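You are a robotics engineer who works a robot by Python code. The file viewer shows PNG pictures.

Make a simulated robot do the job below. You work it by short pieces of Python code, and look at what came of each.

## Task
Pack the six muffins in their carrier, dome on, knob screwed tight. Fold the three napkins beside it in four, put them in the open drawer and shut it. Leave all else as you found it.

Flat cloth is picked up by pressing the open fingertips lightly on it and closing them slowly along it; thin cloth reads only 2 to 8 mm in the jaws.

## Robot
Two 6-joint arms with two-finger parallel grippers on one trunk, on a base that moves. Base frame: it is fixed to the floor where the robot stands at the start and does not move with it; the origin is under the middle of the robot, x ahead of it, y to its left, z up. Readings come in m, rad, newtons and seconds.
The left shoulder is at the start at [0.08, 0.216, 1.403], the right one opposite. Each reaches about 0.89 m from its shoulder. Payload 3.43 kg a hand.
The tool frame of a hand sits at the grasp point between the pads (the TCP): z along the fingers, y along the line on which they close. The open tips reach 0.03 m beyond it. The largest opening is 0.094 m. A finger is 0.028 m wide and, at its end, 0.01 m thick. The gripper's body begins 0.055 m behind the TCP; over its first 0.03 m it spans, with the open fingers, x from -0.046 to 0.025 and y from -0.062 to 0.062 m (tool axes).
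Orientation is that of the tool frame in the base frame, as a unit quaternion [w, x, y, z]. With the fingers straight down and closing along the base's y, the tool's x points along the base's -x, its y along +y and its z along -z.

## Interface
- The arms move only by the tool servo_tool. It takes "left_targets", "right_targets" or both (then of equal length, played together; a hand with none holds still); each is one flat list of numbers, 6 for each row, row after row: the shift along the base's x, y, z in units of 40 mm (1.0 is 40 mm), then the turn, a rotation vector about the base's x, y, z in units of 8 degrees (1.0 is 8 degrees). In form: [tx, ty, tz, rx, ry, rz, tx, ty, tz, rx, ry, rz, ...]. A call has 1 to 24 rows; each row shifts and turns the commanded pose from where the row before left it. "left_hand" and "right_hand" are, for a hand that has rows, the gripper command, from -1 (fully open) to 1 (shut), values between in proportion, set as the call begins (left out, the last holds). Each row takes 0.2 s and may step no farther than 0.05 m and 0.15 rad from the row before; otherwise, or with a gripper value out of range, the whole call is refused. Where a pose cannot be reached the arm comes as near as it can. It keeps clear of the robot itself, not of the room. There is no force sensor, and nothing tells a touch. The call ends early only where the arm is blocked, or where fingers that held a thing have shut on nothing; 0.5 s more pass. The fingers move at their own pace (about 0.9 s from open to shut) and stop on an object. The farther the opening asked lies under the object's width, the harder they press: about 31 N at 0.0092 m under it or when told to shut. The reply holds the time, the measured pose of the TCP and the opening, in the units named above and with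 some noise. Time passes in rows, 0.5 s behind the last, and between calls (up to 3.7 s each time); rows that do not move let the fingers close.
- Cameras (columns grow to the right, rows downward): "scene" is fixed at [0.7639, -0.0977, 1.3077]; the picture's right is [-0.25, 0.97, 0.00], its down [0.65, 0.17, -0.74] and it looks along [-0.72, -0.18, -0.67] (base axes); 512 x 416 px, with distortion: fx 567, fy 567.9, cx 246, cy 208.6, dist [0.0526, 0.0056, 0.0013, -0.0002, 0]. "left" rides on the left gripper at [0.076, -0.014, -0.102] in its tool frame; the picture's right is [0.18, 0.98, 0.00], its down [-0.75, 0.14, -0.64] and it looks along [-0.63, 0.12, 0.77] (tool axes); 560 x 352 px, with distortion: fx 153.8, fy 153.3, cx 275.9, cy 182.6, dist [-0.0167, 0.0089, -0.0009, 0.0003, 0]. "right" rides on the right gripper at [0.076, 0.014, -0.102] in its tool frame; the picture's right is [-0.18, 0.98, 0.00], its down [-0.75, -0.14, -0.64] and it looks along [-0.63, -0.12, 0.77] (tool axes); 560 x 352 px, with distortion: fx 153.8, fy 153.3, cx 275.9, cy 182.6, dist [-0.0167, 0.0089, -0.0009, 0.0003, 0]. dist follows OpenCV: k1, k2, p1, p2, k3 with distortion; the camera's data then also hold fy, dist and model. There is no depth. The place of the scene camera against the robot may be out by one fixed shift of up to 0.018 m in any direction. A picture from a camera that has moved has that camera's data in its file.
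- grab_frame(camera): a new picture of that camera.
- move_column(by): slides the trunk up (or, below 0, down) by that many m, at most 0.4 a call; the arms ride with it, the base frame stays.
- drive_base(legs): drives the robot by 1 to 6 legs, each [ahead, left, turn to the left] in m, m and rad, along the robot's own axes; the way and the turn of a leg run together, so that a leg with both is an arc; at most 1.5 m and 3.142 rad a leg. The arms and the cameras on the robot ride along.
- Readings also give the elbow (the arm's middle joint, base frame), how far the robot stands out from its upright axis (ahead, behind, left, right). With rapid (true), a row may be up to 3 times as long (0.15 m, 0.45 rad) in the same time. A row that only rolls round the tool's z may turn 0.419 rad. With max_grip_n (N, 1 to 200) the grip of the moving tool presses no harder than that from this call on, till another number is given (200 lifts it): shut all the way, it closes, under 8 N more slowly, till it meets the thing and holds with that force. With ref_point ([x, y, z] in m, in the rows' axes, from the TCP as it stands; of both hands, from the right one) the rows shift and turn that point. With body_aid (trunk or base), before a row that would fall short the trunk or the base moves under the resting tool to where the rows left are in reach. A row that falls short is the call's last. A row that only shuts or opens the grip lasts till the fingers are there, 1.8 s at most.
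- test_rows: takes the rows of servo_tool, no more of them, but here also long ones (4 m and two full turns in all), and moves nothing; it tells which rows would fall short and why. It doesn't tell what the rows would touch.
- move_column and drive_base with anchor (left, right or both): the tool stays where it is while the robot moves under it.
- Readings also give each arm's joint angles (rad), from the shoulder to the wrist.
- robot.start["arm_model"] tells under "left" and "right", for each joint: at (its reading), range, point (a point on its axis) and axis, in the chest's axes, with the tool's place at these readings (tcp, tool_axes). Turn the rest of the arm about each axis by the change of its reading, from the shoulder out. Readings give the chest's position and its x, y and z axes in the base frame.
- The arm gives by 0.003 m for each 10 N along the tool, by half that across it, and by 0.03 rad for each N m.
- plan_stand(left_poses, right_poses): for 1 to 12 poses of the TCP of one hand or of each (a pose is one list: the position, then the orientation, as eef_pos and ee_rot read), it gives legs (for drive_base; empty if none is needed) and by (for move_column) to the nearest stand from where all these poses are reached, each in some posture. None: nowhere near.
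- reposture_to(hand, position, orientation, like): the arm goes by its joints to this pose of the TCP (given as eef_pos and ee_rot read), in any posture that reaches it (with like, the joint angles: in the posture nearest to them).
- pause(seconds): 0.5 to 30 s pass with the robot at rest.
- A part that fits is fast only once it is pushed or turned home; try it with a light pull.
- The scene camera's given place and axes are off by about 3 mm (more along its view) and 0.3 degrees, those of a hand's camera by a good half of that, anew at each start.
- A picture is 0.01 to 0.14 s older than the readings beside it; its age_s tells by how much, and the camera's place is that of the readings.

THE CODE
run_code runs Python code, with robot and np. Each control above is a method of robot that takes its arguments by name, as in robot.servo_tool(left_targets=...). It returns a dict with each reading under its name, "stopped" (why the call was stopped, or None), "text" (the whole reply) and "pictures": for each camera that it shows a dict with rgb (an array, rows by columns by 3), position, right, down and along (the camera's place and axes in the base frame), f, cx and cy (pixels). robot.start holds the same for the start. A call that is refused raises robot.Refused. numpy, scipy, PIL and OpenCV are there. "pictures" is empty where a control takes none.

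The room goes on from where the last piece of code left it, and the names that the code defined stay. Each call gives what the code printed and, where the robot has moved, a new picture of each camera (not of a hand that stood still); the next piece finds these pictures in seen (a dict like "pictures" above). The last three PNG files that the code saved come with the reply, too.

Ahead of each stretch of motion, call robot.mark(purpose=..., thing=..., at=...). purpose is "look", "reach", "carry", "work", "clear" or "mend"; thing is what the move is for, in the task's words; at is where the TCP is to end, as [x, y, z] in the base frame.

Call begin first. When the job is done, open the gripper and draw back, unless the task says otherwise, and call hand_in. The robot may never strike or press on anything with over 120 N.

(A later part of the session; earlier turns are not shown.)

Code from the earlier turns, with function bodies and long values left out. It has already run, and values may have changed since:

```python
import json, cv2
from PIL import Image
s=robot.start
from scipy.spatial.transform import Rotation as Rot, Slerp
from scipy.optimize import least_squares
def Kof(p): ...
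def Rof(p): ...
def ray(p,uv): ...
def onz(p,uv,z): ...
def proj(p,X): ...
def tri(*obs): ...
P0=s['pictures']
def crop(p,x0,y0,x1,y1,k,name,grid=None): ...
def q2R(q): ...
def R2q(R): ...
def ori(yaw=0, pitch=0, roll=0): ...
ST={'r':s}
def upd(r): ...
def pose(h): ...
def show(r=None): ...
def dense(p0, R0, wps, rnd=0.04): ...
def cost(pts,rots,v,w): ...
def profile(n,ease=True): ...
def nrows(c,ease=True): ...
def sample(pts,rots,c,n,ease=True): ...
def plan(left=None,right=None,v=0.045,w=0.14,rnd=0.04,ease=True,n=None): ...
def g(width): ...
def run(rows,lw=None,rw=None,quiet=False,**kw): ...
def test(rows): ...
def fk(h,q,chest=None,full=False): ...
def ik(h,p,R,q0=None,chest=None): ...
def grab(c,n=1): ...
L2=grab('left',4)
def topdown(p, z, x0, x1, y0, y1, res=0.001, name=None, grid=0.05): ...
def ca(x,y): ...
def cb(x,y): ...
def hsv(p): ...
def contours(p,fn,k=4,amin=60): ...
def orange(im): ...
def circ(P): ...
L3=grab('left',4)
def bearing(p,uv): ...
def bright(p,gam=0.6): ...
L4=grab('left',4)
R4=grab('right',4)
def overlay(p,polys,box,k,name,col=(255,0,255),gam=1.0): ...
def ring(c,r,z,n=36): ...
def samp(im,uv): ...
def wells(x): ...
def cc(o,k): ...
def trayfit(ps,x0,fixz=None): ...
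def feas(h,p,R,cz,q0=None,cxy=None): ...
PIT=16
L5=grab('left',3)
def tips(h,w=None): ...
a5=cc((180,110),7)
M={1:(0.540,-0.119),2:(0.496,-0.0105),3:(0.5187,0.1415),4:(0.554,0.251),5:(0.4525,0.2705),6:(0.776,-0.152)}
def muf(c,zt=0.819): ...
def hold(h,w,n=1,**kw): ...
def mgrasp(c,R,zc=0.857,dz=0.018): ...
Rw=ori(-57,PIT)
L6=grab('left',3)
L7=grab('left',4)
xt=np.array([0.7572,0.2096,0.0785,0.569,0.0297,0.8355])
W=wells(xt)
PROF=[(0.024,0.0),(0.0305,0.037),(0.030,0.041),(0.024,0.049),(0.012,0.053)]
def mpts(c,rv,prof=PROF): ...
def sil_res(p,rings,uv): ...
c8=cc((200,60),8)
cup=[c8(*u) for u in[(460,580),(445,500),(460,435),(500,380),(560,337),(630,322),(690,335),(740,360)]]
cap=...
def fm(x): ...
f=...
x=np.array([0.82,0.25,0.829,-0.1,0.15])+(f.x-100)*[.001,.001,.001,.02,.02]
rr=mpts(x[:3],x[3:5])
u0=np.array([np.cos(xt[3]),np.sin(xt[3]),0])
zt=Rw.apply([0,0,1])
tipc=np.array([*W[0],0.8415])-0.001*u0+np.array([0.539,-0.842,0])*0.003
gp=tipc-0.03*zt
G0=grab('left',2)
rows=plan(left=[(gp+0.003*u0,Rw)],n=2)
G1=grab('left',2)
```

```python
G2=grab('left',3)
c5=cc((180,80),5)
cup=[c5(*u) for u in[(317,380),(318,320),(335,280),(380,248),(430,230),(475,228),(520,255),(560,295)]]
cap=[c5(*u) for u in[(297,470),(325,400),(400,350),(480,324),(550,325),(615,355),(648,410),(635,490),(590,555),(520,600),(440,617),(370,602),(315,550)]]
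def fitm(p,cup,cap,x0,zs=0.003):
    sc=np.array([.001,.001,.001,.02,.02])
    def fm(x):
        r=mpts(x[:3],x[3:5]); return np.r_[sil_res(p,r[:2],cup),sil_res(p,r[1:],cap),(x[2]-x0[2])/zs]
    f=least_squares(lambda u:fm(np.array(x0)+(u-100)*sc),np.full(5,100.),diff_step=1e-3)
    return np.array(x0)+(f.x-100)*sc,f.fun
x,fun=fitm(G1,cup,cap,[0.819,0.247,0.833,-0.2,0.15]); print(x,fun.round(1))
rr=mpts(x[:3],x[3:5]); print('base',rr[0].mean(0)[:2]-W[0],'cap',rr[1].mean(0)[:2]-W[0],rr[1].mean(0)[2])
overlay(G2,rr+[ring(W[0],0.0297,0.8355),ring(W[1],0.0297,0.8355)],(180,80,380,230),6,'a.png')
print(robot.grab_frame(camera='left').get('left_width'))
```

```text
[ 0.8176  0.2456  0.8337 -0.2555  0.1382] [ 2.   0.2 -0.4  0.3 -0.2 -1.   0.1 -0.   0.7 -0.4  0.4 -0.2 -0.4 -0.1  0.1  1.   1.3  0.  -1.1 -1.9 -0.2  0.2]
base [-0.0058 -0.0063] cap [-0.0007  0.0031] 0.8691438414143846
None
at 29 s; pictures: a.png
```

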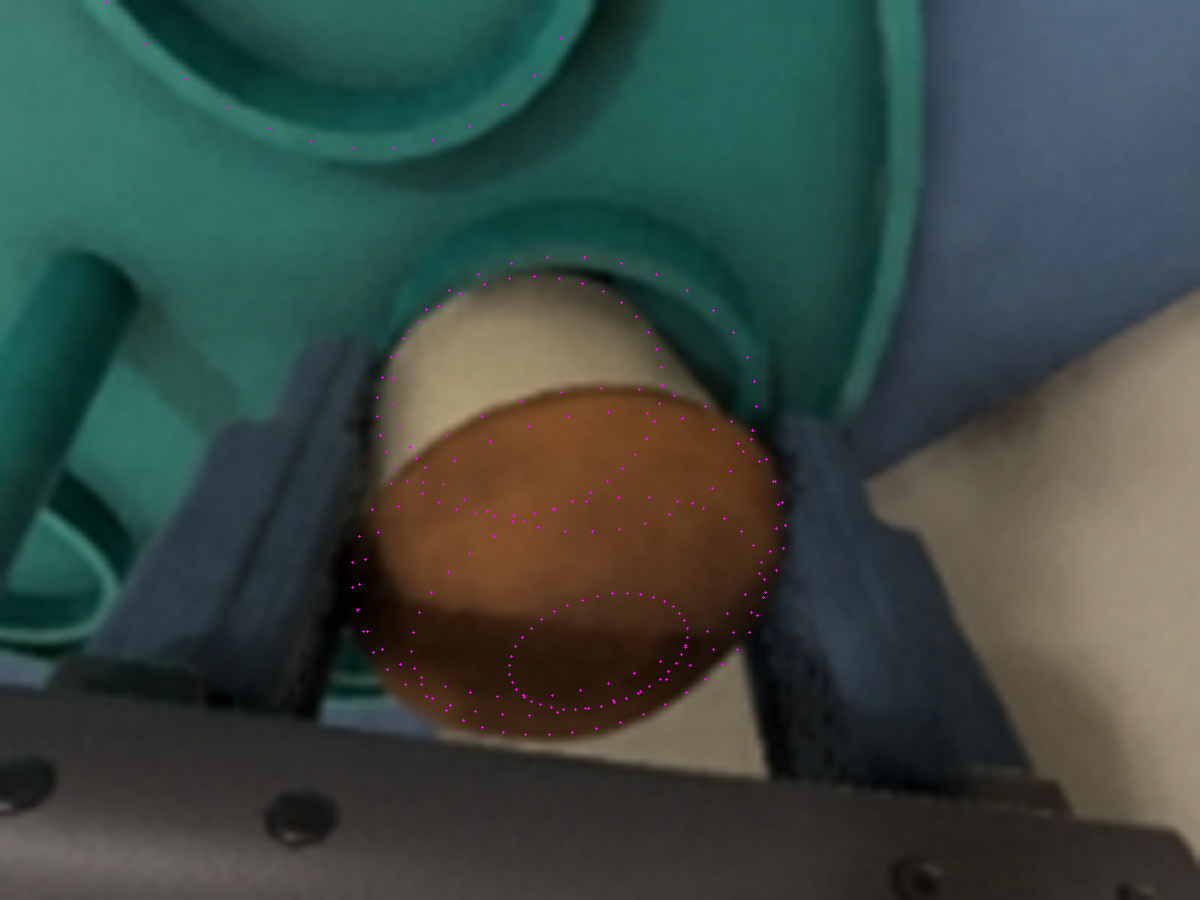

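```python
p,R=pose('left')
run(plan(left=[(p+[0.001,0.001,0.004],R),(p+[0.004,0.0055,0.002],R)],v=0.005,rnd=0.002))
G0=grab('left',1)
hold('left',0.076,1)
G1=grab('left',2)
a=overlay(G0,[ring(W[0],0.0297,0.8355)],(180,80,380,230),4,None);b=overlay(G1,[ring(W[0],0.0297,0.8355),ring(W[0],0.031,0.862)],(180,80,380,230),4,None)
Image.fromarray(np.hstack([a,b])).save('a.png')
```

```text
t 30.7 stopped None
  left [0.8259, 0.2625, 0.8723] ypr [-57.   15.6   0.1] w 0.057 q [0.223, 0.965, 0.0, 0.337, 0.272, -1.215, -1.297] elb [0.506, 0.244, 1.19]
  right [0.5217, -0.3418, 0.9838] ypr [-0.4 23.3  0.1] w 0.0939 q [0.328, -0.124, 0.0, 2.374, 0.133, -1.861, -0.264] elb [0.185, -0.253, 1.002]
t 31.5 stopped None
  left [0.8251, 0.2622, 0.873] ypr [-57.   15.6   0.1] w 0.076 q [0.222, 0.951, 0.0, 0.37, 0.271, -1.232, -1.292] elb [0.503, 0.244, 1.185]
  right [0.5215, -0.3418, 0.9838] ypr [-0.4 23.3  0.1] w 0.0939 q [0.328, -0.124, 0.0, 2.374, 0.133, -1.861, -0.264] elb [0.185, -0.253, 1.002]
at 32 s; pictures: scene, left, a.png
```

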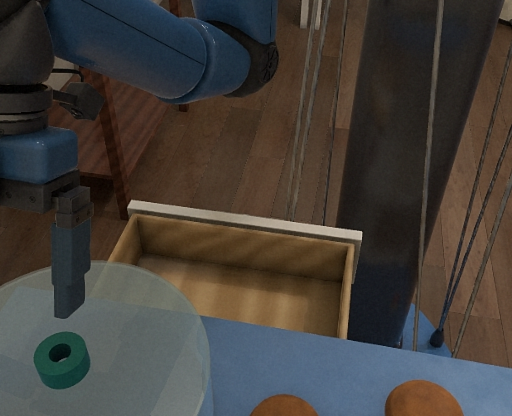

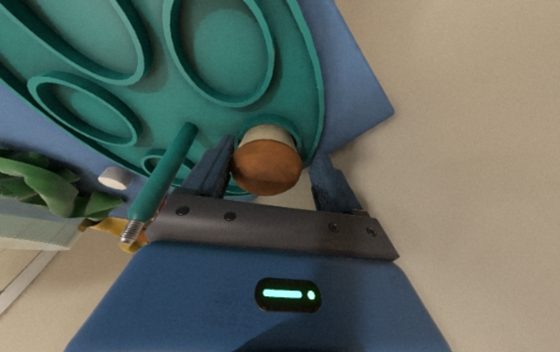

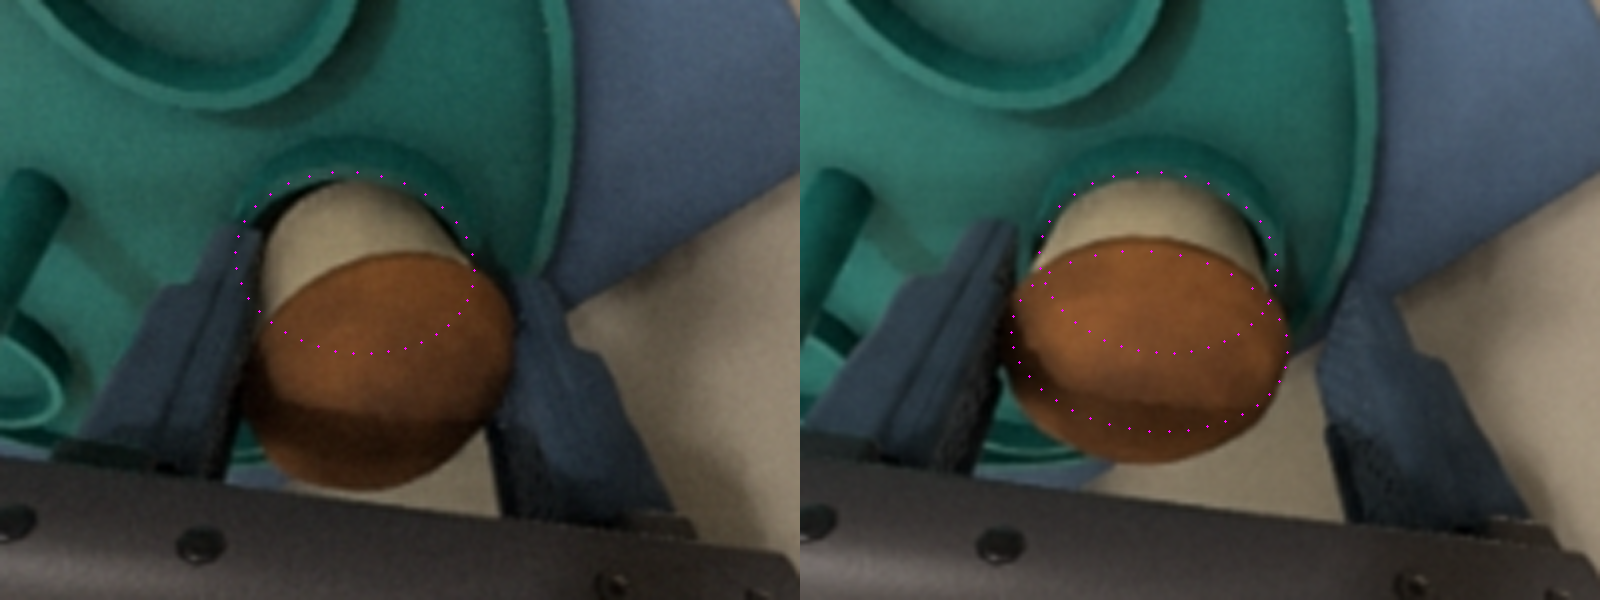

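```python
DZ=0.009
p,R=pose('left'); Rg=ori(40,PIT); gp=mgrasp(M[3],Rg,0.857,DZ)
robot.mark(purpose='reach',thing='muffin',at=gp.round(3).tolist())
rows=plan(left=[(p-0.006*u0+[0,0,0.008],R),(p-0.006*u0+[-0.005,0.005,0.11],ori(-52,PIT)),(gp+[0.02,0,0.10],Rg),(gp-Rg.apply([0,0,0.05]),Rg),(gp,Rg)],rnd=0.04); test(rows)
run(rows,lw=0.076)
def mcheck(c,name='a.png'):
    G=grab('left',2)
    for cc_ in contours(G,orange):
        if np.linalg.norm(cc_.mean(0)-[275,172])<30: print('cap px',cc_.mean(0).round(1),np.round(circ(onz(G,cc_,c[2])),4))
    overlay(G,[ring(c,0.031,c[2])],(180,80,380,230),4,name); return G
G0=mcheck([*M[3],0.857])
```

```text
18 rows: every row is in reach
t 35.7 stopped None
  left [0.5177, 0.1404, 0.8644] ypr [39.8 16.1  0. ] w 0.076 q [-0.244, -0.171, 0.0, 2.044, -0.229, -1.702, 0.895] elb [0.17, 0.182, 1.003]
  right [0.5215, -0.3419, 0.9839] ypr [-0.4 23.3  0.1] w 0.0939 q [0.328, -0.124, 0.0, 2.374, 0.133, -1.861, -0.264] elb [0.185, -0.253, 1.002]
cap px [277.3 191.8] [0.5394 0.1662 0.0152 0.0046]
cap px [279.5 156.4] [0.5079 0.1332 0.0192 0.0059]
at 36 s; pictures: scene, left, a.png
```

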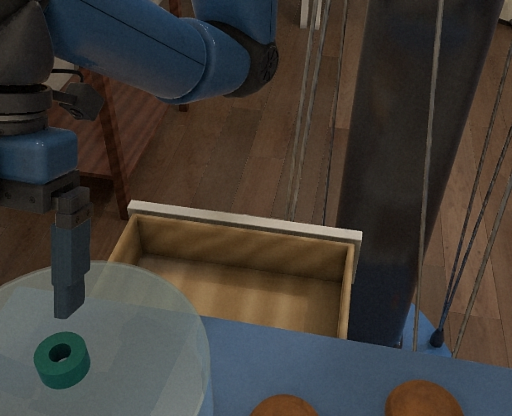

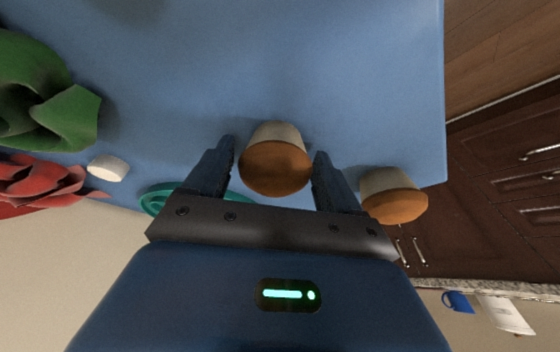

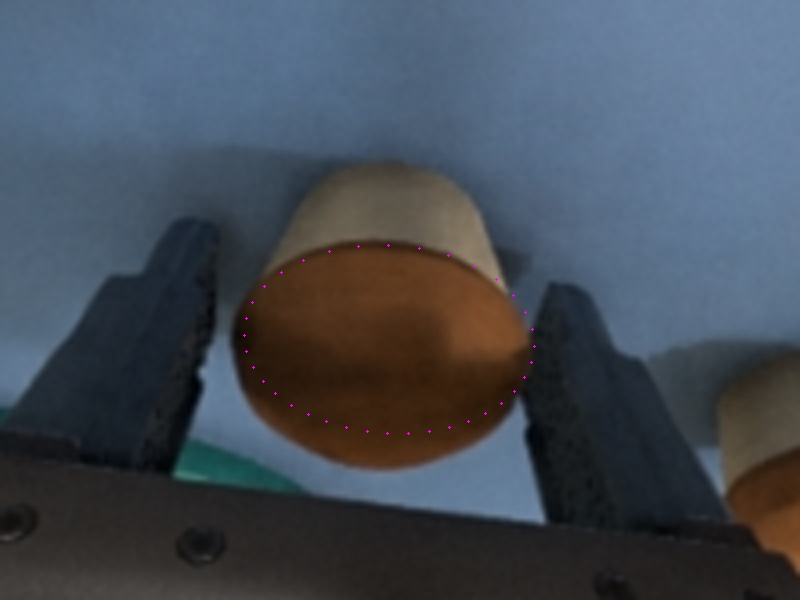

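```python
def grip(h,w,f,quiet=False):
    r=hold(h,w,1,max_grip_n=f,quiet=True); print('width',r[h+'_width']); return r
grip('left',0.0,7)
Rw=ori(63,PIT); wp=mgrasp(W[5],Rw,0.8625,DZ)
robot.mark(purpose='carry',thing='muffin',at=wp.round(3).tolist())
p0,_=pose('left')
rows=plan(left=[(p0+[0.005,0,0.06],Rg),([0.76,0.105,0.935],ori(58,PIT)),(wp+[0,0,0.045],Rw),(wp+[0,0,0.018],Rw)],rnd=0.035); test(rows)
run(rows)
def wcheck(k,dz,name='a.png'):
    G=grab('left',2)
    overlay(G,[ring(w,0.0297,0.8355) for w in W]+[ring(W[k],0.024,0.824+dz,20),ring(W[k],0.031,0.862+dz,24)],(150,50,400,230),5,name,gam=0.8); return G
G1=wcheck(5,0.018)
```

```text
width 0.0601
11 rows: every row is in reach
t 40.1 stopped None
  left [0.8266, 0.1719, 0.8891] ypr [63.2 16.   0.1] w 0.0552 q [-0.084, 0.853, 0.0, 0.616, -0.265, -1.372, 1.232] elb [0.49, 0.149, 1.155]
  right [0.5214, -0.342, 0.9838] ypr [-0.4 23.3  0.1] w 0.0939 q [0.328, -0.124, 0.0, 2.374, 0.133, -1.861, -0.264] elb [0.185, -0.253, 1.002]
at 40 s; pictures: scene, left, a.png
```

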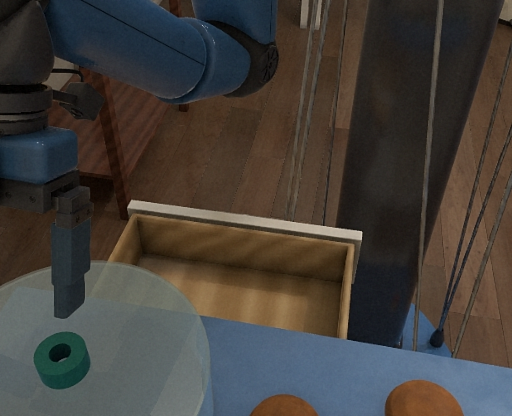

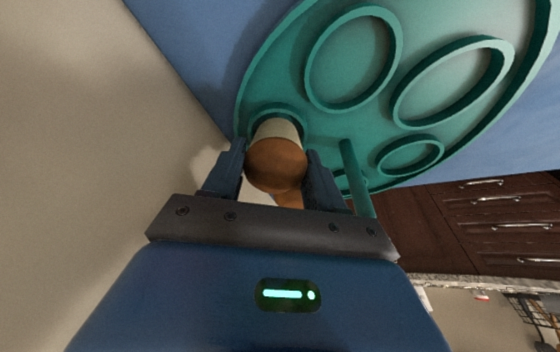

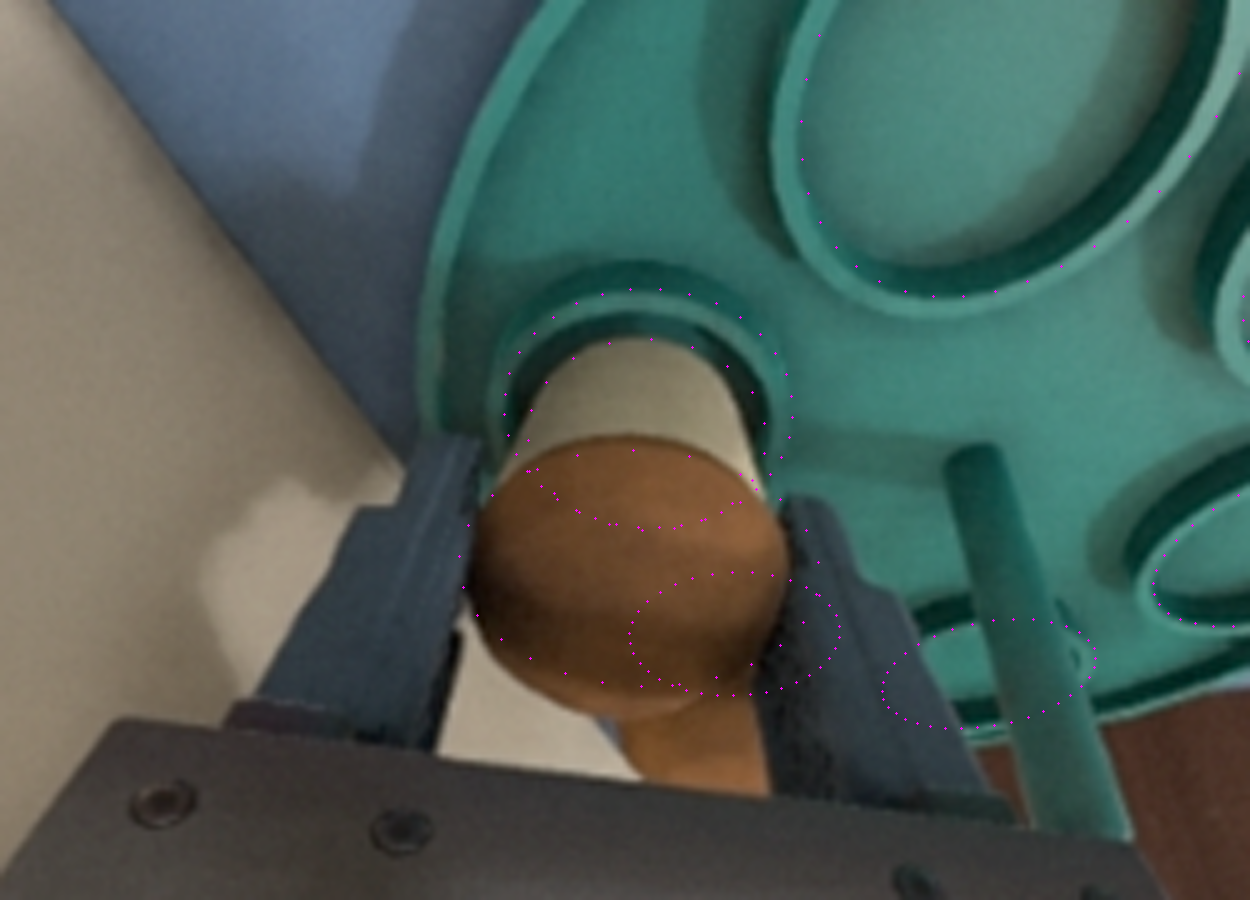

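```python
run(plan(left=[(wp+[0,0,0.002],Rw)],v=0.02),quiet=True)
hold('left',0.072,1,max_grip_n=30)
G2=wcheck(5,0,'b.png')
p,R=pose('left'); Rg=ori(5,PIT); gp=mgrasp(M[5],Rg,0.857,DZ)
robot.mark(purpose='reach',thing='muffin',at=gp.round(3).tolist())
rows=plan(left=[(p+[-0.003,-0.005,0.115],ori(60,PIT)),([0.62,0.22,0.985],ori(30,20)),(gp-Rg.apply([0,0,0.075]),Rg),(gp,Rg)],rnd=0.045); test(rows)
run(rows,lw=0.074)
G0=mcheck([*M[5],0.857])
```

```text
t 41.5 stopped None
  left [0.8253, 0.1707, 0.8725] ypr [62.8 15.8 -0.1] w 0.0722 q [-0.084, 0.867, 0.0, 0.536, -0.264, -1.306, 1.243] elb [0.493, 0.149, 1.16]
  right [0.5217, -0.3419, 0.9837] ypr [-0.4 23.3  0.1] w 0.0939 q [0.328, -0.124, 0.0, 2.374, 0.133, -1.861, -0.264] elb [0.185, -0.253, 1.002]
14 rows: left hand would fall short: row 12 (row 12: the arm would meet the robot's body; short by 0.004 m and 0.0 rad; another posture of the arm reaches the last pose; with body_aid the robot looks for a place from which the rows are in reach)
t 44.4 stopped None
  left [0.4393, 0.2678, 0.9208] ypr [ 5.6 16.3 -0.1] w 0.0722 q [0.44, -0.367, 0.0, 2.384, 0.098, -1.747, -0.309] elb [0.107, 0.135, 1.014]
  right [0.5213, -0.342, 0.9839] ypr [-0.3 23.3 -0. ] w 0.0939 q [0.328, -0.124, 0.0, 2.374, 0.133, -1.861, -0.264] elb [0.185, -0.253, 1.002]
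at 44 s; pictures: scene, left, b.png, a.png
```

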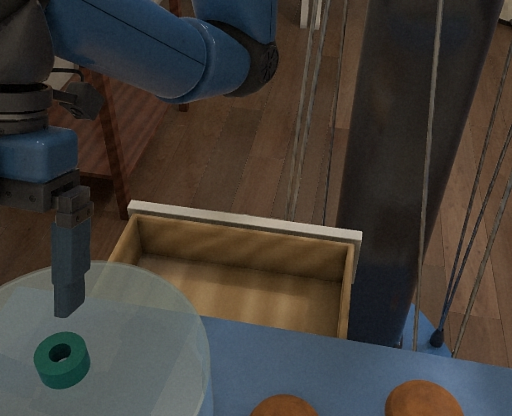

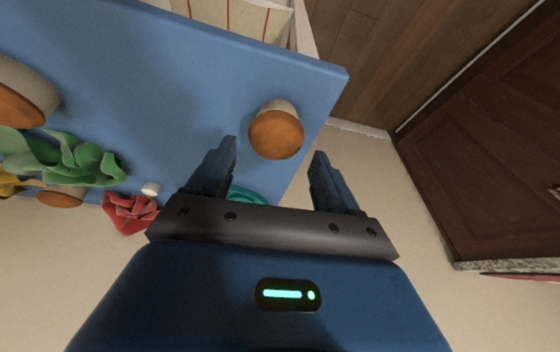

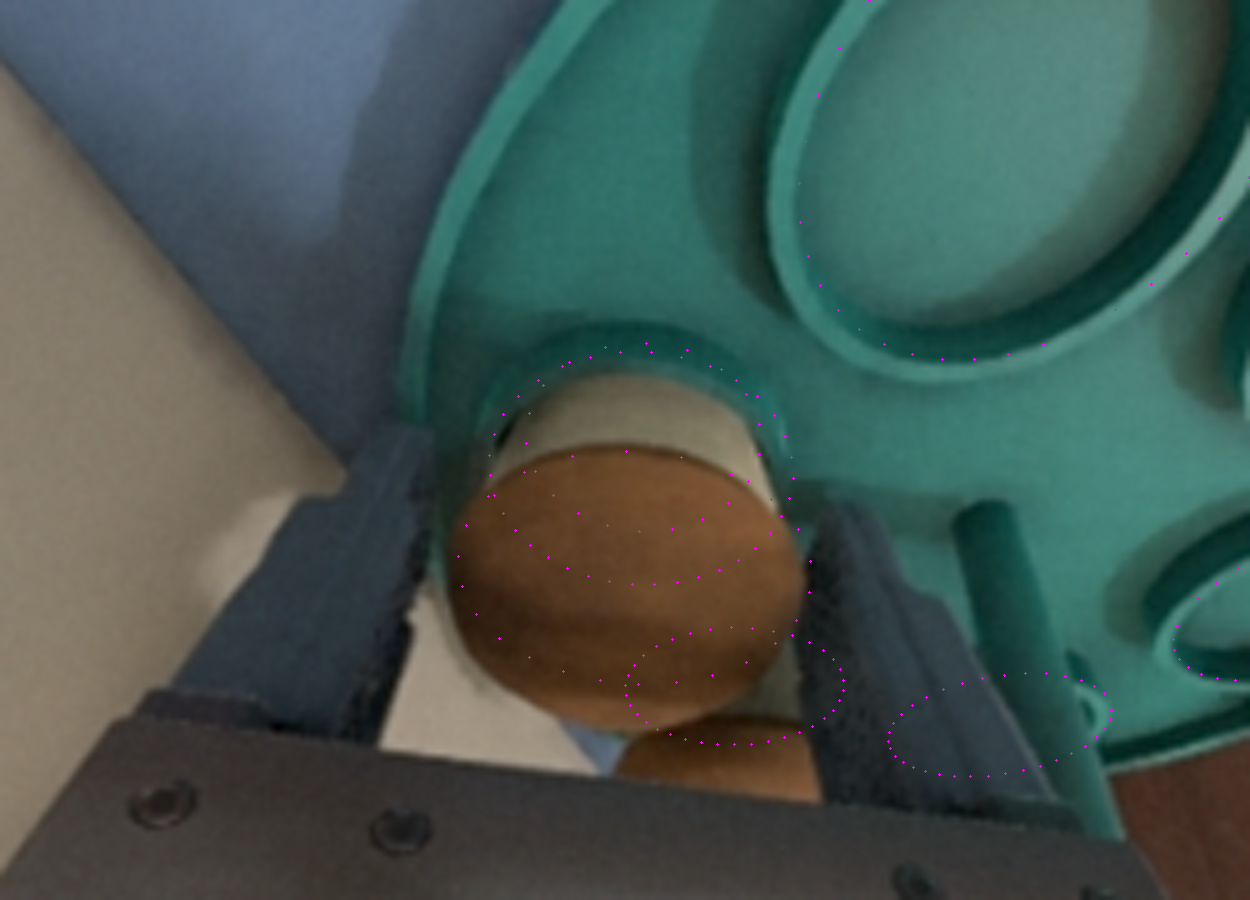

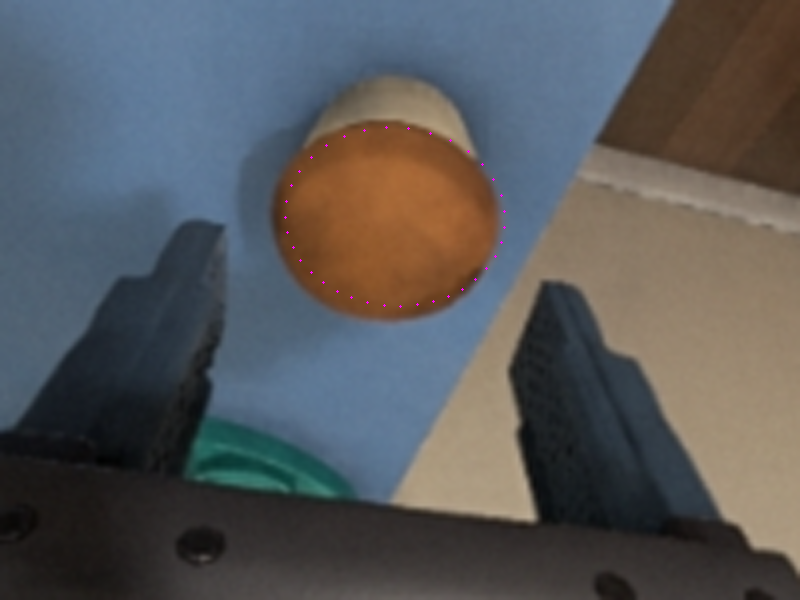

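```python
def ok(rows,verbose=True):
    import io,contextlib
    with contextlib.redirect_stdout(io.StringIO()) as f: r=test(rows)
    good='every row is in reach' in r['text']
    if not good and verbose: print(f.getvalue())
    return good
def go(left=None,right=None,lw=None,rw=None,v=0.045,w=0.14,rnd=0.04,n=None,ease=True,quiet=False,**kw):
    rows=plan(left=left,right=right,v=v,w=w,rnd=rnd,n=n,ease=ease)
    if not ok(rows): raise RuntimeError('not in reach; nothing moved')
    r=run(rows,lw=lw,rw=rw,quiet=quiet,**kw)
    if r['stopped']: raise RuntimeError('stopped')
    return r
for pit in(12,8,5):
    Rg=ori(4,pit); gp=mgrasp([0.4525,0.270],Rg,0.857,DZ); Rw=ori(3,pit); wp=mgrasp(W[1],Rw,0.8625,DZ)
    print(pit,ok(plan(left=[(gp+[-0.004,0,0.04],Rg),(gp,Rg),(gp+[0.01,0,0.05],Rg),([0.68,0.295,0.93],Rw),(wp+[0,0,0.045],Rw),(wp,Rw)])))
```

```text
12 True
8 True
5 True
at 44 s; pictures: scene
```

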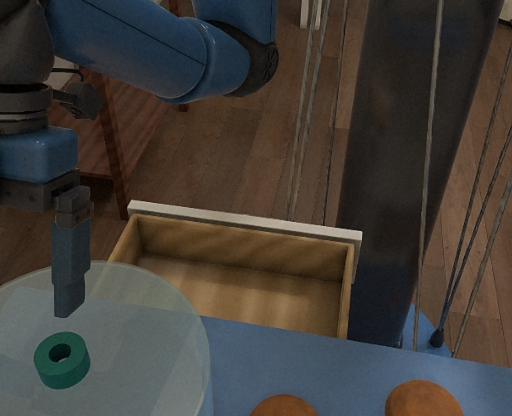

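```python
CAL={'left':np.zeros(6),'right':np.zeros(6)}
def cal(p,c):
    R=Rof(p); q=dict(p); q['position']=p['position']+R@c[:3]; R2_=R@Rot.from_rotvec(c[3:]).as_matrix()
    q['right'],q['down'],q['along']=R2_.T; return q
def ridge(p,x,ks=range(6)):
    gi=cv2.GaussianBlur(p['rgb'][...,1].astype(np.float32),(0,0),0.6); h=hsv(p); out=[]
    teal=((h[...,0]>72)&(h[...,0]<95)&(h[...,1]>70)).astype(np.float32)
    dr=np.linspace(-0.006,0.006,49)
    for k in ks:
        w=wells(x)[k]
        for a in np.linspace(0,2*np.pi,24,endpoint=False):
            P=np.c_[w[0]+(x[4]+dr)*np.cos(a),w[1]+(x[4]+dr)*np.sin(a),np.full(49,x[5])]
            if ((P[24]-p['position'])@p['along'])<0.03: continue
            uv=proj(p,P)
            if uv.min()<2 or uv[:,0].max()>557 or uv[:,1].max()>195: continue
            if samp(teal,uv).min()<0.5: continue
            v=samp(gi,uv); sc=2*v[10:-10]-v[:-20]-v[20:]; i=sc.argmax()
            if sc[i]>14 and 0<i<28 and min(v[i+10]-v[i],v[i+10]-v[i+20])>3: out.append((k,uv[i+10]))
    return out
views=[L2,L3,L4,L5,L7,G1,G2]
def toolcam(h):
    sg=1 if h=='left' else -1
    p=dict(P0[h]); pp,R=np.array(s[h+'_eef_pos']),q2R(s[h+'_ee_rot'])
    p['position']=np.array([0.0759,-0.0141*sg,-0.1026]); 
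    A=np.array([[0.1839*sg,0.983,0],[-0.7536,0.1404*sg,-0.6422],[-0.6312,0.119*sg,0.7665]]); p['right'],p['down'],p['along']=A; return p
TCL=toolcam('left'); TCR=toolcam('right')
print(proj(TCL,[0.014,0,0.03]),c8(617,665))
fl=[([0.014,-0.042,0.03],a5(349,176)),([0.014,0.042,0.03],a5(994,290)),([-0.014,-0.042,0.03],a5(350,352)),([-0.014,0.042,0.03],a5(928,447))]
def bundle(x,c,obs):
    def f(u):
        x=u[:6];c=u[6:12]; r=[]
        Ws=np.array(wells(x))
        for p,ob in zip(views,obs):
            if not ob: continue
            q=cal(p,c); P=np.atleast_2d(onz(q,[o[1] for o in ob],x[5])); ks=[o[0] for o in ob]
            d=np.linalg.norm(P[:,:2]-Ws[ks],axis=1)-x[4]; dist=np.linalg.norm(P-q['position'],axis=1)
            r.append(d/(0.0006+dist*0.004)*min(1,np.sqrt(25/len(ob))))
        q=cal(TCL,c)
        e=np.array([proj(q,np.array(X)+[0,np.sign(X[1])*u[12],0])-uv for X,uv in fl]); r.append((e/[0.5,1.0]).ravel())
        r.append(c/np.r_[[0.0018]*3,[0.003]*3]); return np.concatenate(r)
    o=least_squares(f,np.r_[x,c,0.001],loss='soft_l1',x_scale=0.001); return o.x[:6],o.x[6:12],o
x,c=xt.copy(),np.zeros(6)
for it in range(3):
    obs=[ridge(cal(p,c),x) for p in views]; x,c,o=bundle(x,c,obs); print([len(b) for b in obs],x,c,o.x[12],o.cost)
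q=cal(G2,c)
overlay(q,[ring(w,x[4],x[5]) for w in wells(x)],(150,0,520,230),4,'a.png',gam=0.8)
```

```text
[278.5769 143.2863] (276.6875, 142.6875)
[4, 32, 26, 9, 81, 62, 49] [0.7585 0.2111 0.0781 0.5736 0.0296 0.8369] [ 0.0011  0.0002  0.0007 -0.0018  0.0019  0.0001] 0.001286346167301964 5.877432035863853
[5, 32, 26, 7, 81, 65, 55] [0.7584 0.2111 0.0782 0.5735 0.0296 0.8369] [ 0.0011  0.0003  0.0005 -0.0015  0.002   0.    ] 0.0013499520194992956 4.3508947584185025
[4, 31, 27, 8, 80, 65, 54] [0.7585 0.2111 0.0783 0.5734 0.0296 0.8369] [ 0.0011  0.0002  0.0006 -0.0016  0.0021 -0.    ] 0.0013211037209508096 3.655651670937697
at 44 s; pictures: a.png
```

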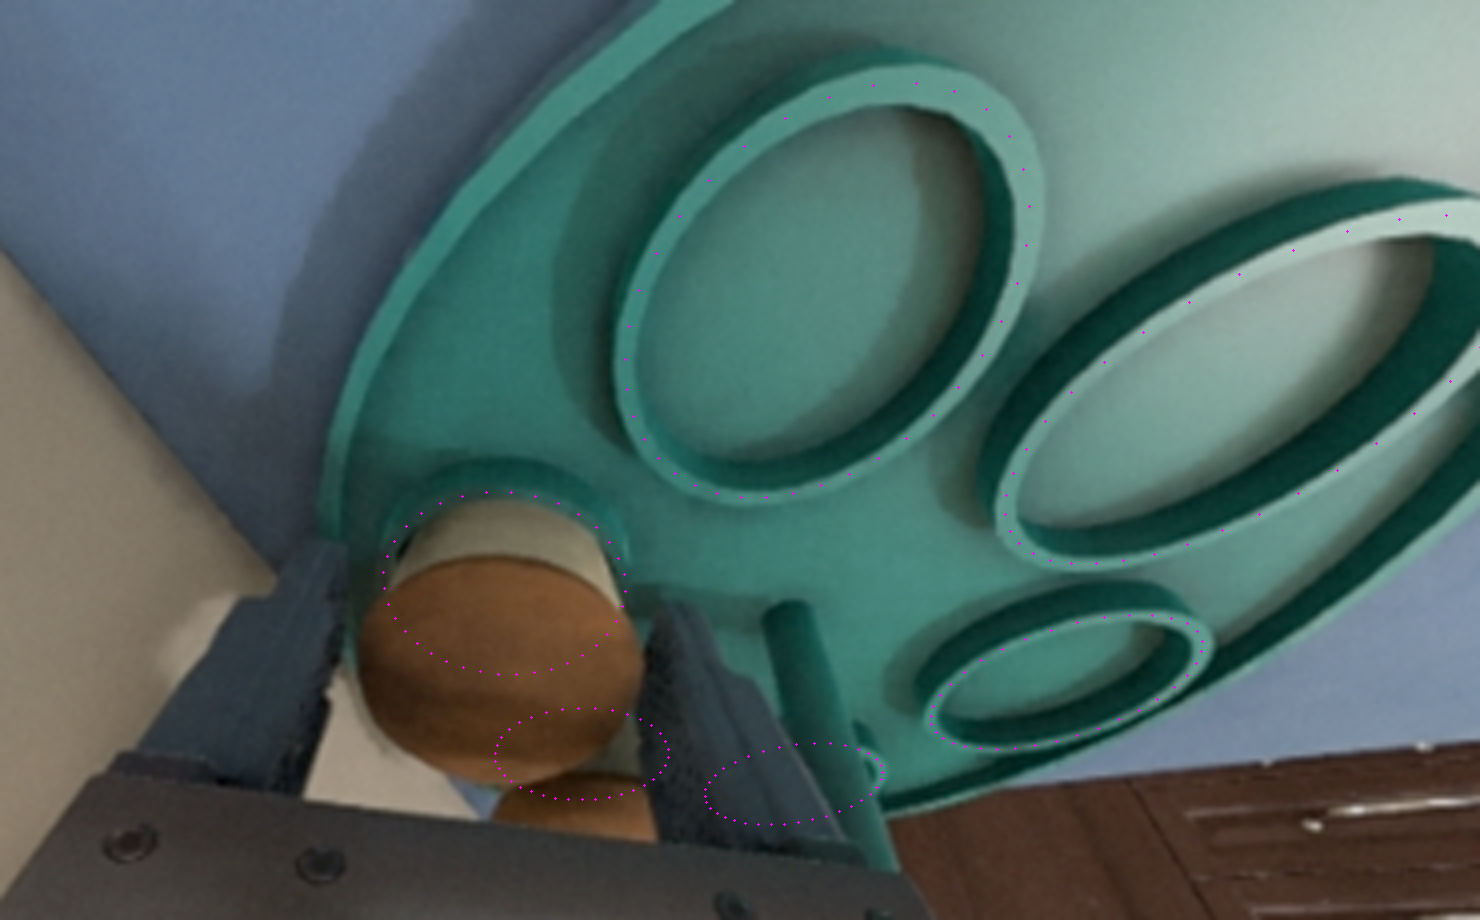

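```python
CAL['left']=c.copy(); xt=x.copy(); W=wells(xt); TC=xt[:2].copy()
grab0=grab
def grab(cn,n=1):
    p=grab0(cn,n); return cal(p,CAL[cn]) if cn in CAL else p
for nm,p in(('L2',L2),('L3',L3),('L4',L4),('G0',G0)):
    q=cal(p,CAL['left'])
    for c_ in contours(q,orange):
        f=circ(onz(q,c_,0.8585))
        if 0.02<f[2]<0.045 and f[0]>0.42 and f[3]<0.0035: print(nm,np.round(f,4))
def wcheck(k,dz,name='a.png'):
    G=grab('left',2)
    overlay(G,[ring(w,0.0296,0.8369) for w in W]+[ring(W[k],0.031,0.863+dz,24)],(150,50,400,230),4,name,gam=0.8); return G
Rg=ori(4,12); gp=mgrasp([0.4525,0.271],Rg,0.857,DZ); Rw=ori(3,12); wp=mgrasp(W[1],Rw,0.8625,DZ)
go(left=[(gp+[-0.004,0,0.035],Rg),(gp,Rg)],v=0.03,quiet=True)
grip('left',0.0,7)
robot.mark(purpose='carry',thing='muffin',at=wp.round(3).tolist())
go(left=[(gp+[0.005,0,0.05],Rg),([0.72,0.29,0.92],Rw),(wp+[0,0,0.045],Rw),(wp+[0,0,0.002],Rw)],rnd=0.03)
G1=wcheck(1,0.002)
```

```text
L2 [0.5528 0.2509 0.0305 0.0014]
L2 [0.5185 0.1421 0.0299 0.0009]
L2 [ 0.5386 -0.1176  0.0316  0.0014]
L2 [0.452  0.2708 0.0315 0.0019]
L2 [ 0.4955 -0.0094  0.0302  0.0008]
L3 [ 0.7755 -0.1508  0.0312  0.0017]
L3 [0.5537 0.2514 0.0312 0.0008]
L3 [0.5191 0.1421 0.0305 0.0003]
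L4 [ 0.7745 -0.152   0.0306  0.0032]
L4 [0.5534 0.2515 0.0311 0.0008]
L4 [0.5188 0.1422 0.0304 0.0004]
L4 [ 0.5414 -0.1172  0.0297  0.003 ]
G0 [0.4541 0.2696 0.032  0.0012]
width 0.0595
t 49.6 stopped None
  left [0.7533, 0.2892, 0.8737] ypr [ 2.7 12.   0.2] w 0.0549 q [0.216, 0.51, 0.0, 1.199, 0.03, -1.504, -0.162] elb [0.399, 0.219, 1.068]
  right [0.5214, -0.3417, 0.9839] ypr [-0.3 23.3 -0. ] w 0.0939 q [0.328, -0.124, 0.0, 2.374, 0.133, -1.861, -0.264] elb [0.185, -0.253, 1.002]
at 50 s; pictures: scene, left, a.png
```

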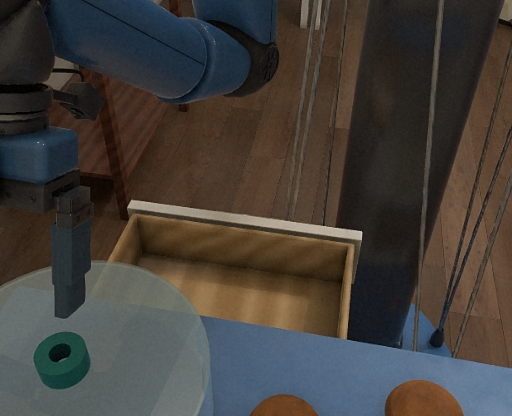

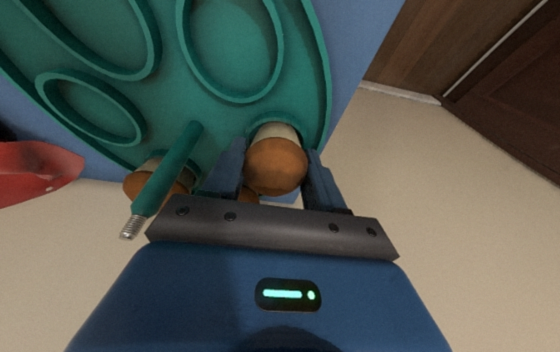

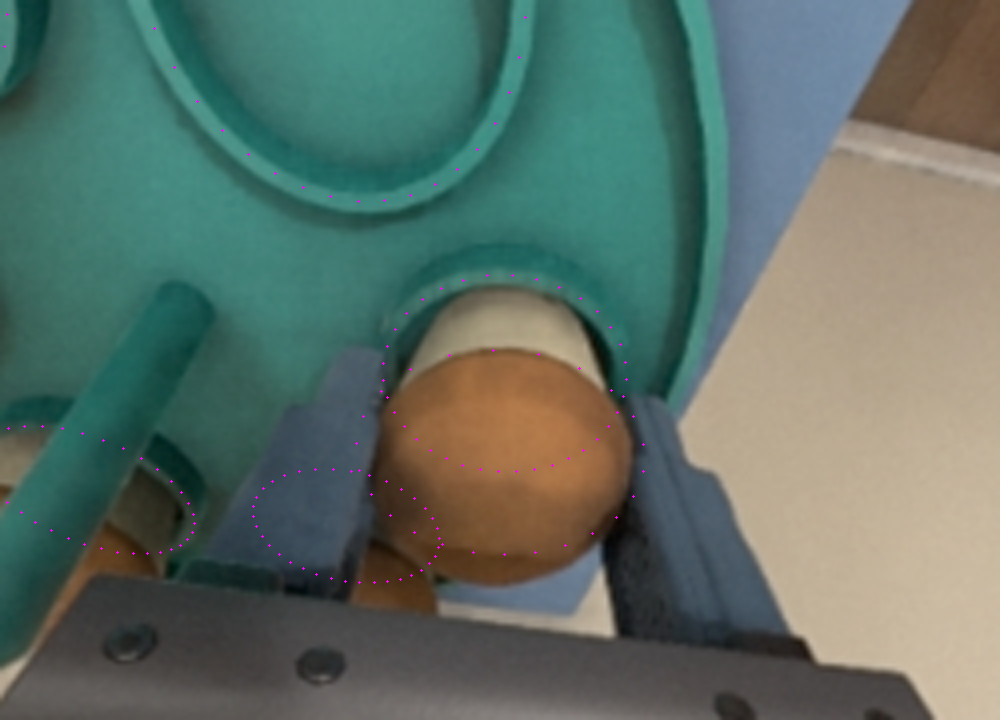

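```python
hold('left',0.072,1,max_grip_n=30,quiet=True)
G2=wcheck(1,0,'b.png')
M[6]=(0.7755,-0.150); M[2]=(0.496,-0.0094); M[1]=(0.539,-0.1175)
p,R=pose('left'); Rg=ori(-25,23); gp=mgrasp(M[6],Rg,0.857,DZ)
robot.mark(purpose='reach',thing='muffin',at=gp.round(3).tolist())
go(left=[(p+[-0.02,0,0.13],ori(0,16)),([0.735,-0.08,0.99],ori(-22,23)),(gp-Rg.apply([0,0,0.075]),Rg),(gp-Rg.apply([0,0,0.05]),Rg)],rnd=0.045)
G0=mcheck([*M[6],0.8585])
crop(G0,100,0,460,230,4,'c.png',20)
```

```text
t 53.9 stopped None
  left [0.7555, -0.1405, 0.9118] ypr [-25.   22.9  -0.2] w 0.0719 q [-0.518, 0.635, 0.0, 1.066, -0.031, -1.306, 0.087] elb [0.406, 0.053, 1.096]
  right [0.5215, -0.3417, 0.9838] ypr [-0.3 23.3 -0. ] w 0.0939 q [0.328, -0.124, 0.0, 2.374, 0.133, -1.861, -0.264] elb [0.185, -0.253, 1.002]
at 54 s; pictures: scene, left, b.png, a.png, c.png
```

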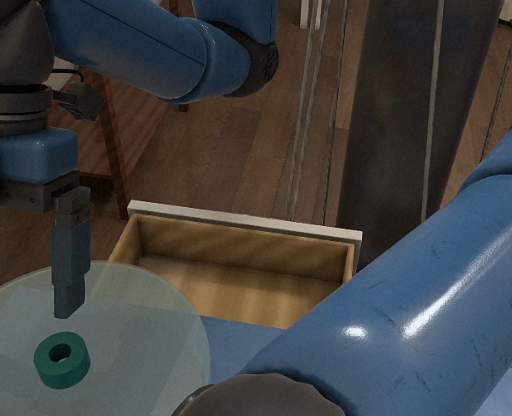

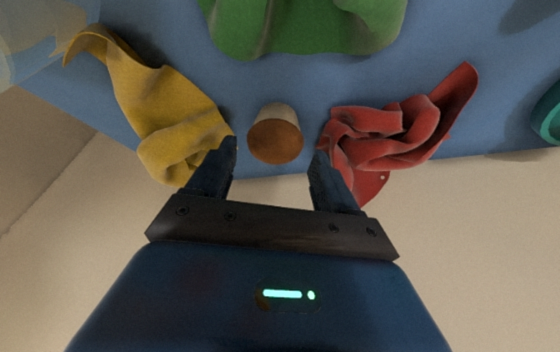

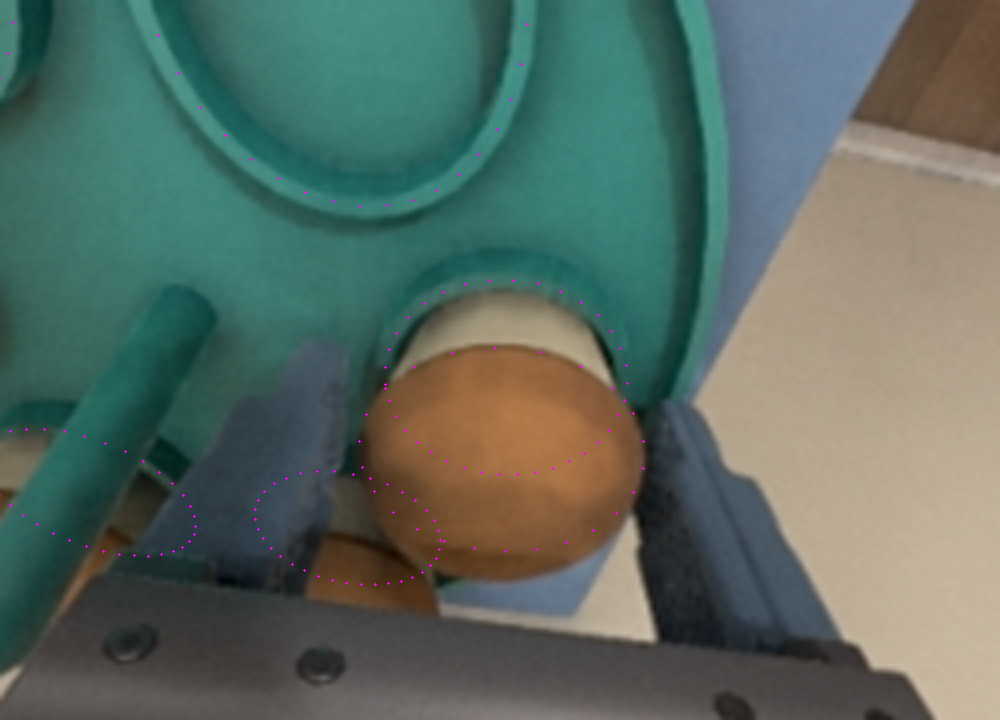

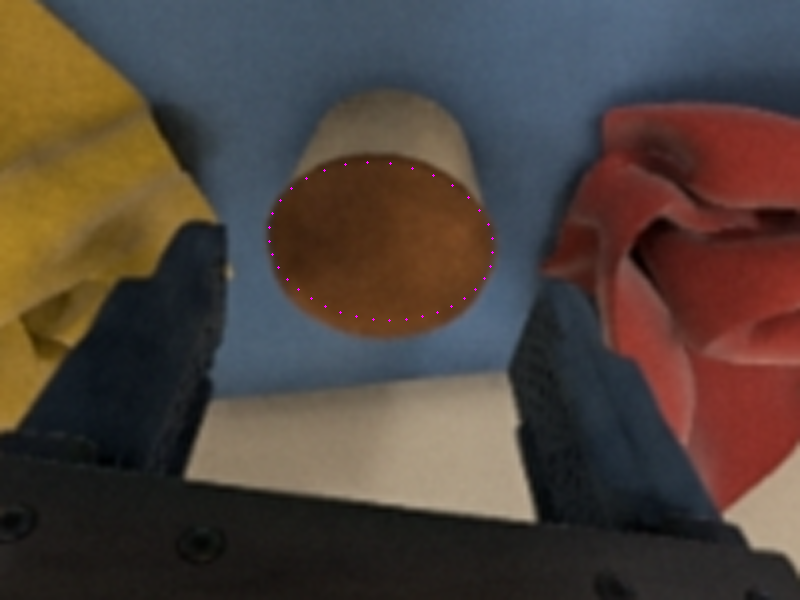

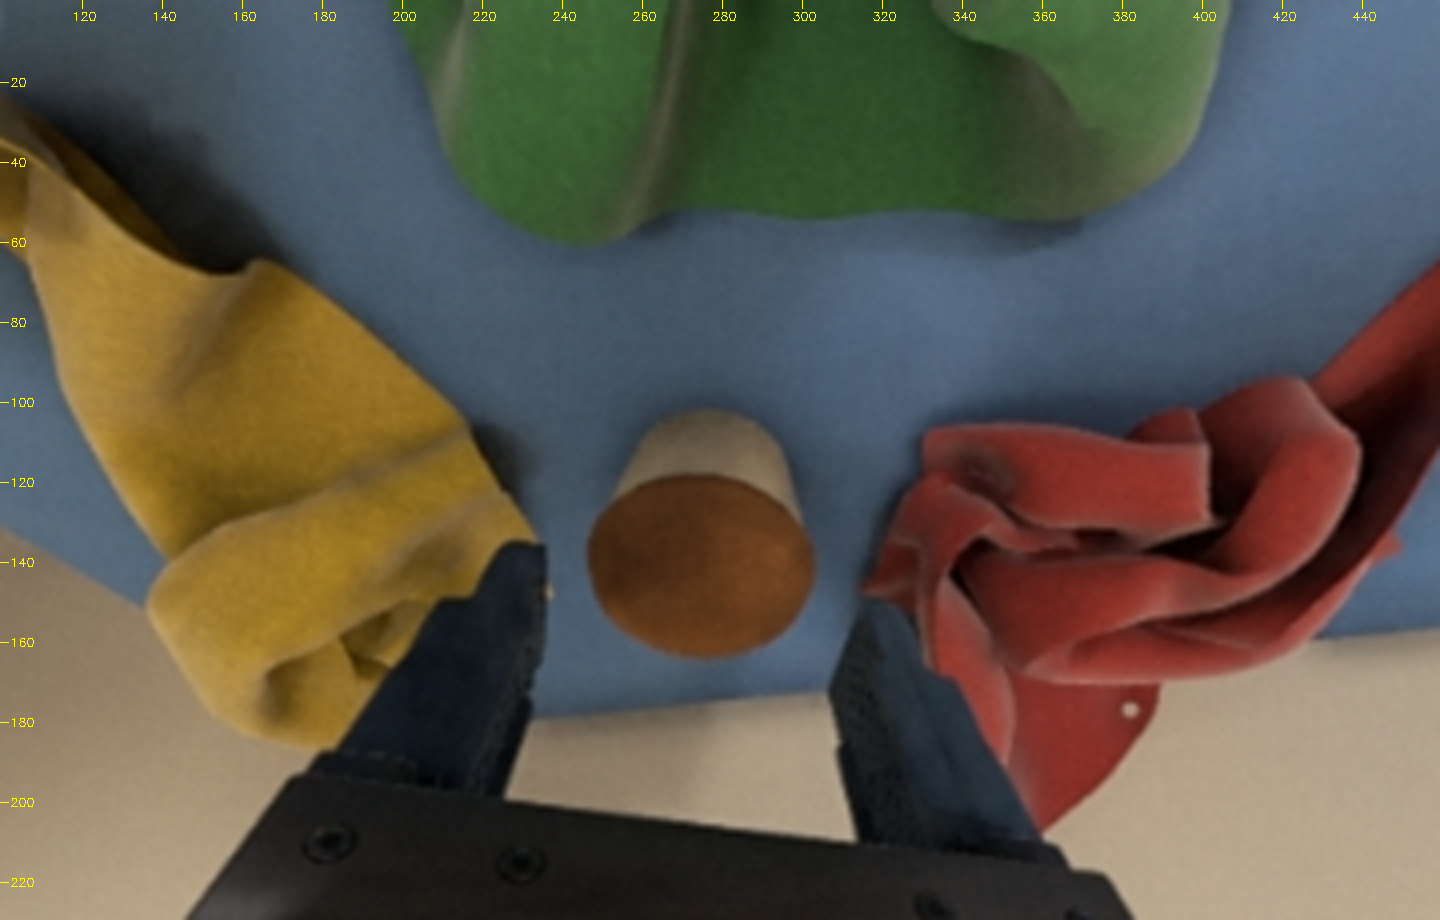

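```python
NV=[cal(L3,CAL['left']),G0]
go(left=[(gp,Rg)],v=0.03,quiet=True)
NV.append(grab('left',2))
grip('left',0.0,7)
Rw=ori(3,23); wp=mgrasp(W[4],Rw,0.863,DZ)
robot.mark(purpose='carry',thing='muffin',at=wp.round(3).tolist())
go(left=[(gp+[-0.015,0.005,0.068],Rg),([0.745,0.09,0.93],Rw),(wp+[-0.002,-0.002,0.04],Rw),(wp+[0,0,0.002],Rw)],rnd=0.03)
G1=wcheck(4,0.002)
```

```text
width 0.062
t 58.6 stopped None
  left [0.7584, 0.1336, 0.8729] ypr [ 3.2 23.1 -0.2] w 0.0546 q [-0.089, 0.374, 0.0, 1.375, -0.056, -1.349, 0.15] elb [0.36, 0.16, 1.042]
  right [0.5215, -0.342, 0.9838] ypr [-0.3 23.3 -0. ] w 0.0939 q [0.328, -0.124, 0.0, 2.374, 0.133, -1.861, -0.264] elb [0.185, -0.253, 1.002]
at 59 s; pictures: scene, left, a.png
```

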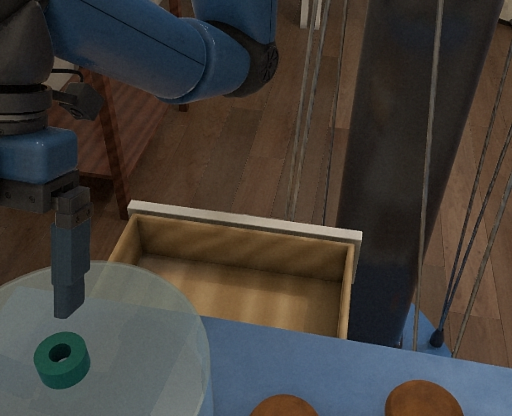

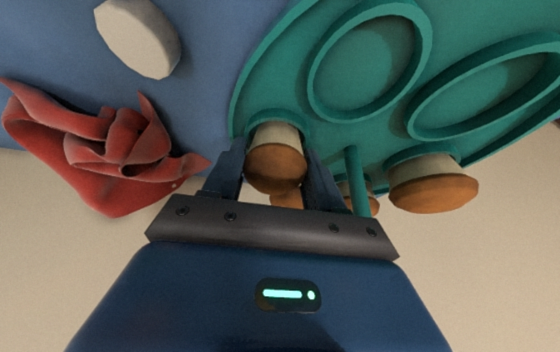

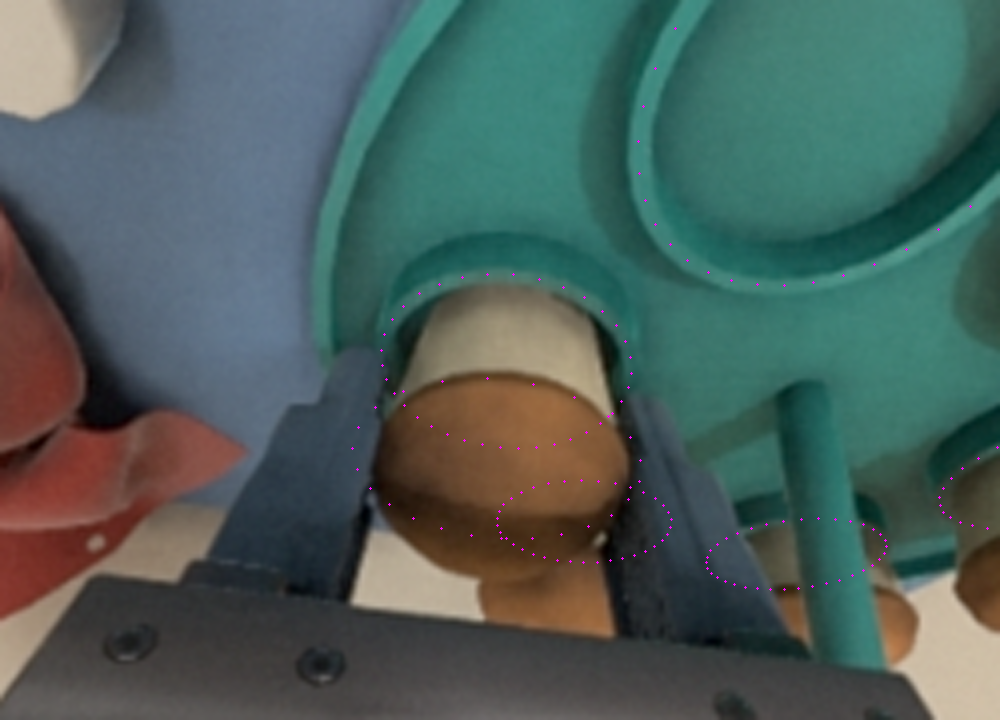

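```python
NV.append(G1)
hold('left',0.072,1,max_grip_n=30,quiet=True)
G2=wcheck(4,0,'b.png'); KV=[G2]
p,R=pose('left'); Rg=ori(10,15); gp=mgrasp(M[2],Rg,0.857,DZ)
robot.mark(purpose='reach',thing='muffin',at=gp.round(3).tolist())
go(left=[(p-R.apply([0,0,0.07]),R),(gp+[0.0,0.005,0.068],Rg),(gp,Rg)],rnd=0.035)
G0=mcheck([*M[2],0.8585],'c.png')
grip('left',0.0,6)
Rw=ori(63,15); wp=mgrasp(W[2],Rw,0.8625,DZ)
robot.mark(purpose='carry',thing='muffin',at=wp.round(3).tolist())
go(left=[(gp+[0.005,0.01,0.055],ori(14,15)),([0.65,0.225,0.92],Rw),(wp+[-0.002,0.001,0.04],Rw),(wp+[0,0,0.002],Rw)],rnd=0.03)
G1=wcheck(2,0.002)
```

```text
t 61.8 stopped None
  left [0.4937, -0.0105, 0.8654] ypr [10.2 15.1  0.2] w 0.0716 q [-0.665, -0.098, 0.0, 1.979, -0.201, -1.705, 0.803] elb [0.195, 0.174, 1.002]
  right [0.5214, -0.3419, 0.9839] ypr [-0.3 23.3 -0. ] w 0.0939 q [0.328, -0.124, 0.0, 2.374, 0.133, -1.861, -0.264] elb [0.185, -0.253, 1.002]
cap px [267.5 191.2] [ 0.5275 -0.0044  0.0123  0.0043]
cap px [285.  154.8] [ 0.4776 -0.0079  0.0171  0.0041]
width 0.0608
t 65.9 stopped None
  left [0.6873, 0.2447, 0.8734] ypr [63.1 15.  -0.4] w 0.0561 q [0.054, 0.325, 0.0, 1.48, -0.223, -1.663, 1.014] elb [0.345, 0.183, 1.034]
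  right [0.5213, -0.3418, 0.9839] ypr [-0.3 23.3 -0. ] w 0.0939 q [0.328, -0.124, 0.0, 2.374, 0.133, -1.861, -0.264] elb [0.185, -0.253, 1.002]
at 66 s; pictures: scene, left, b.png, c.png, a.png
```

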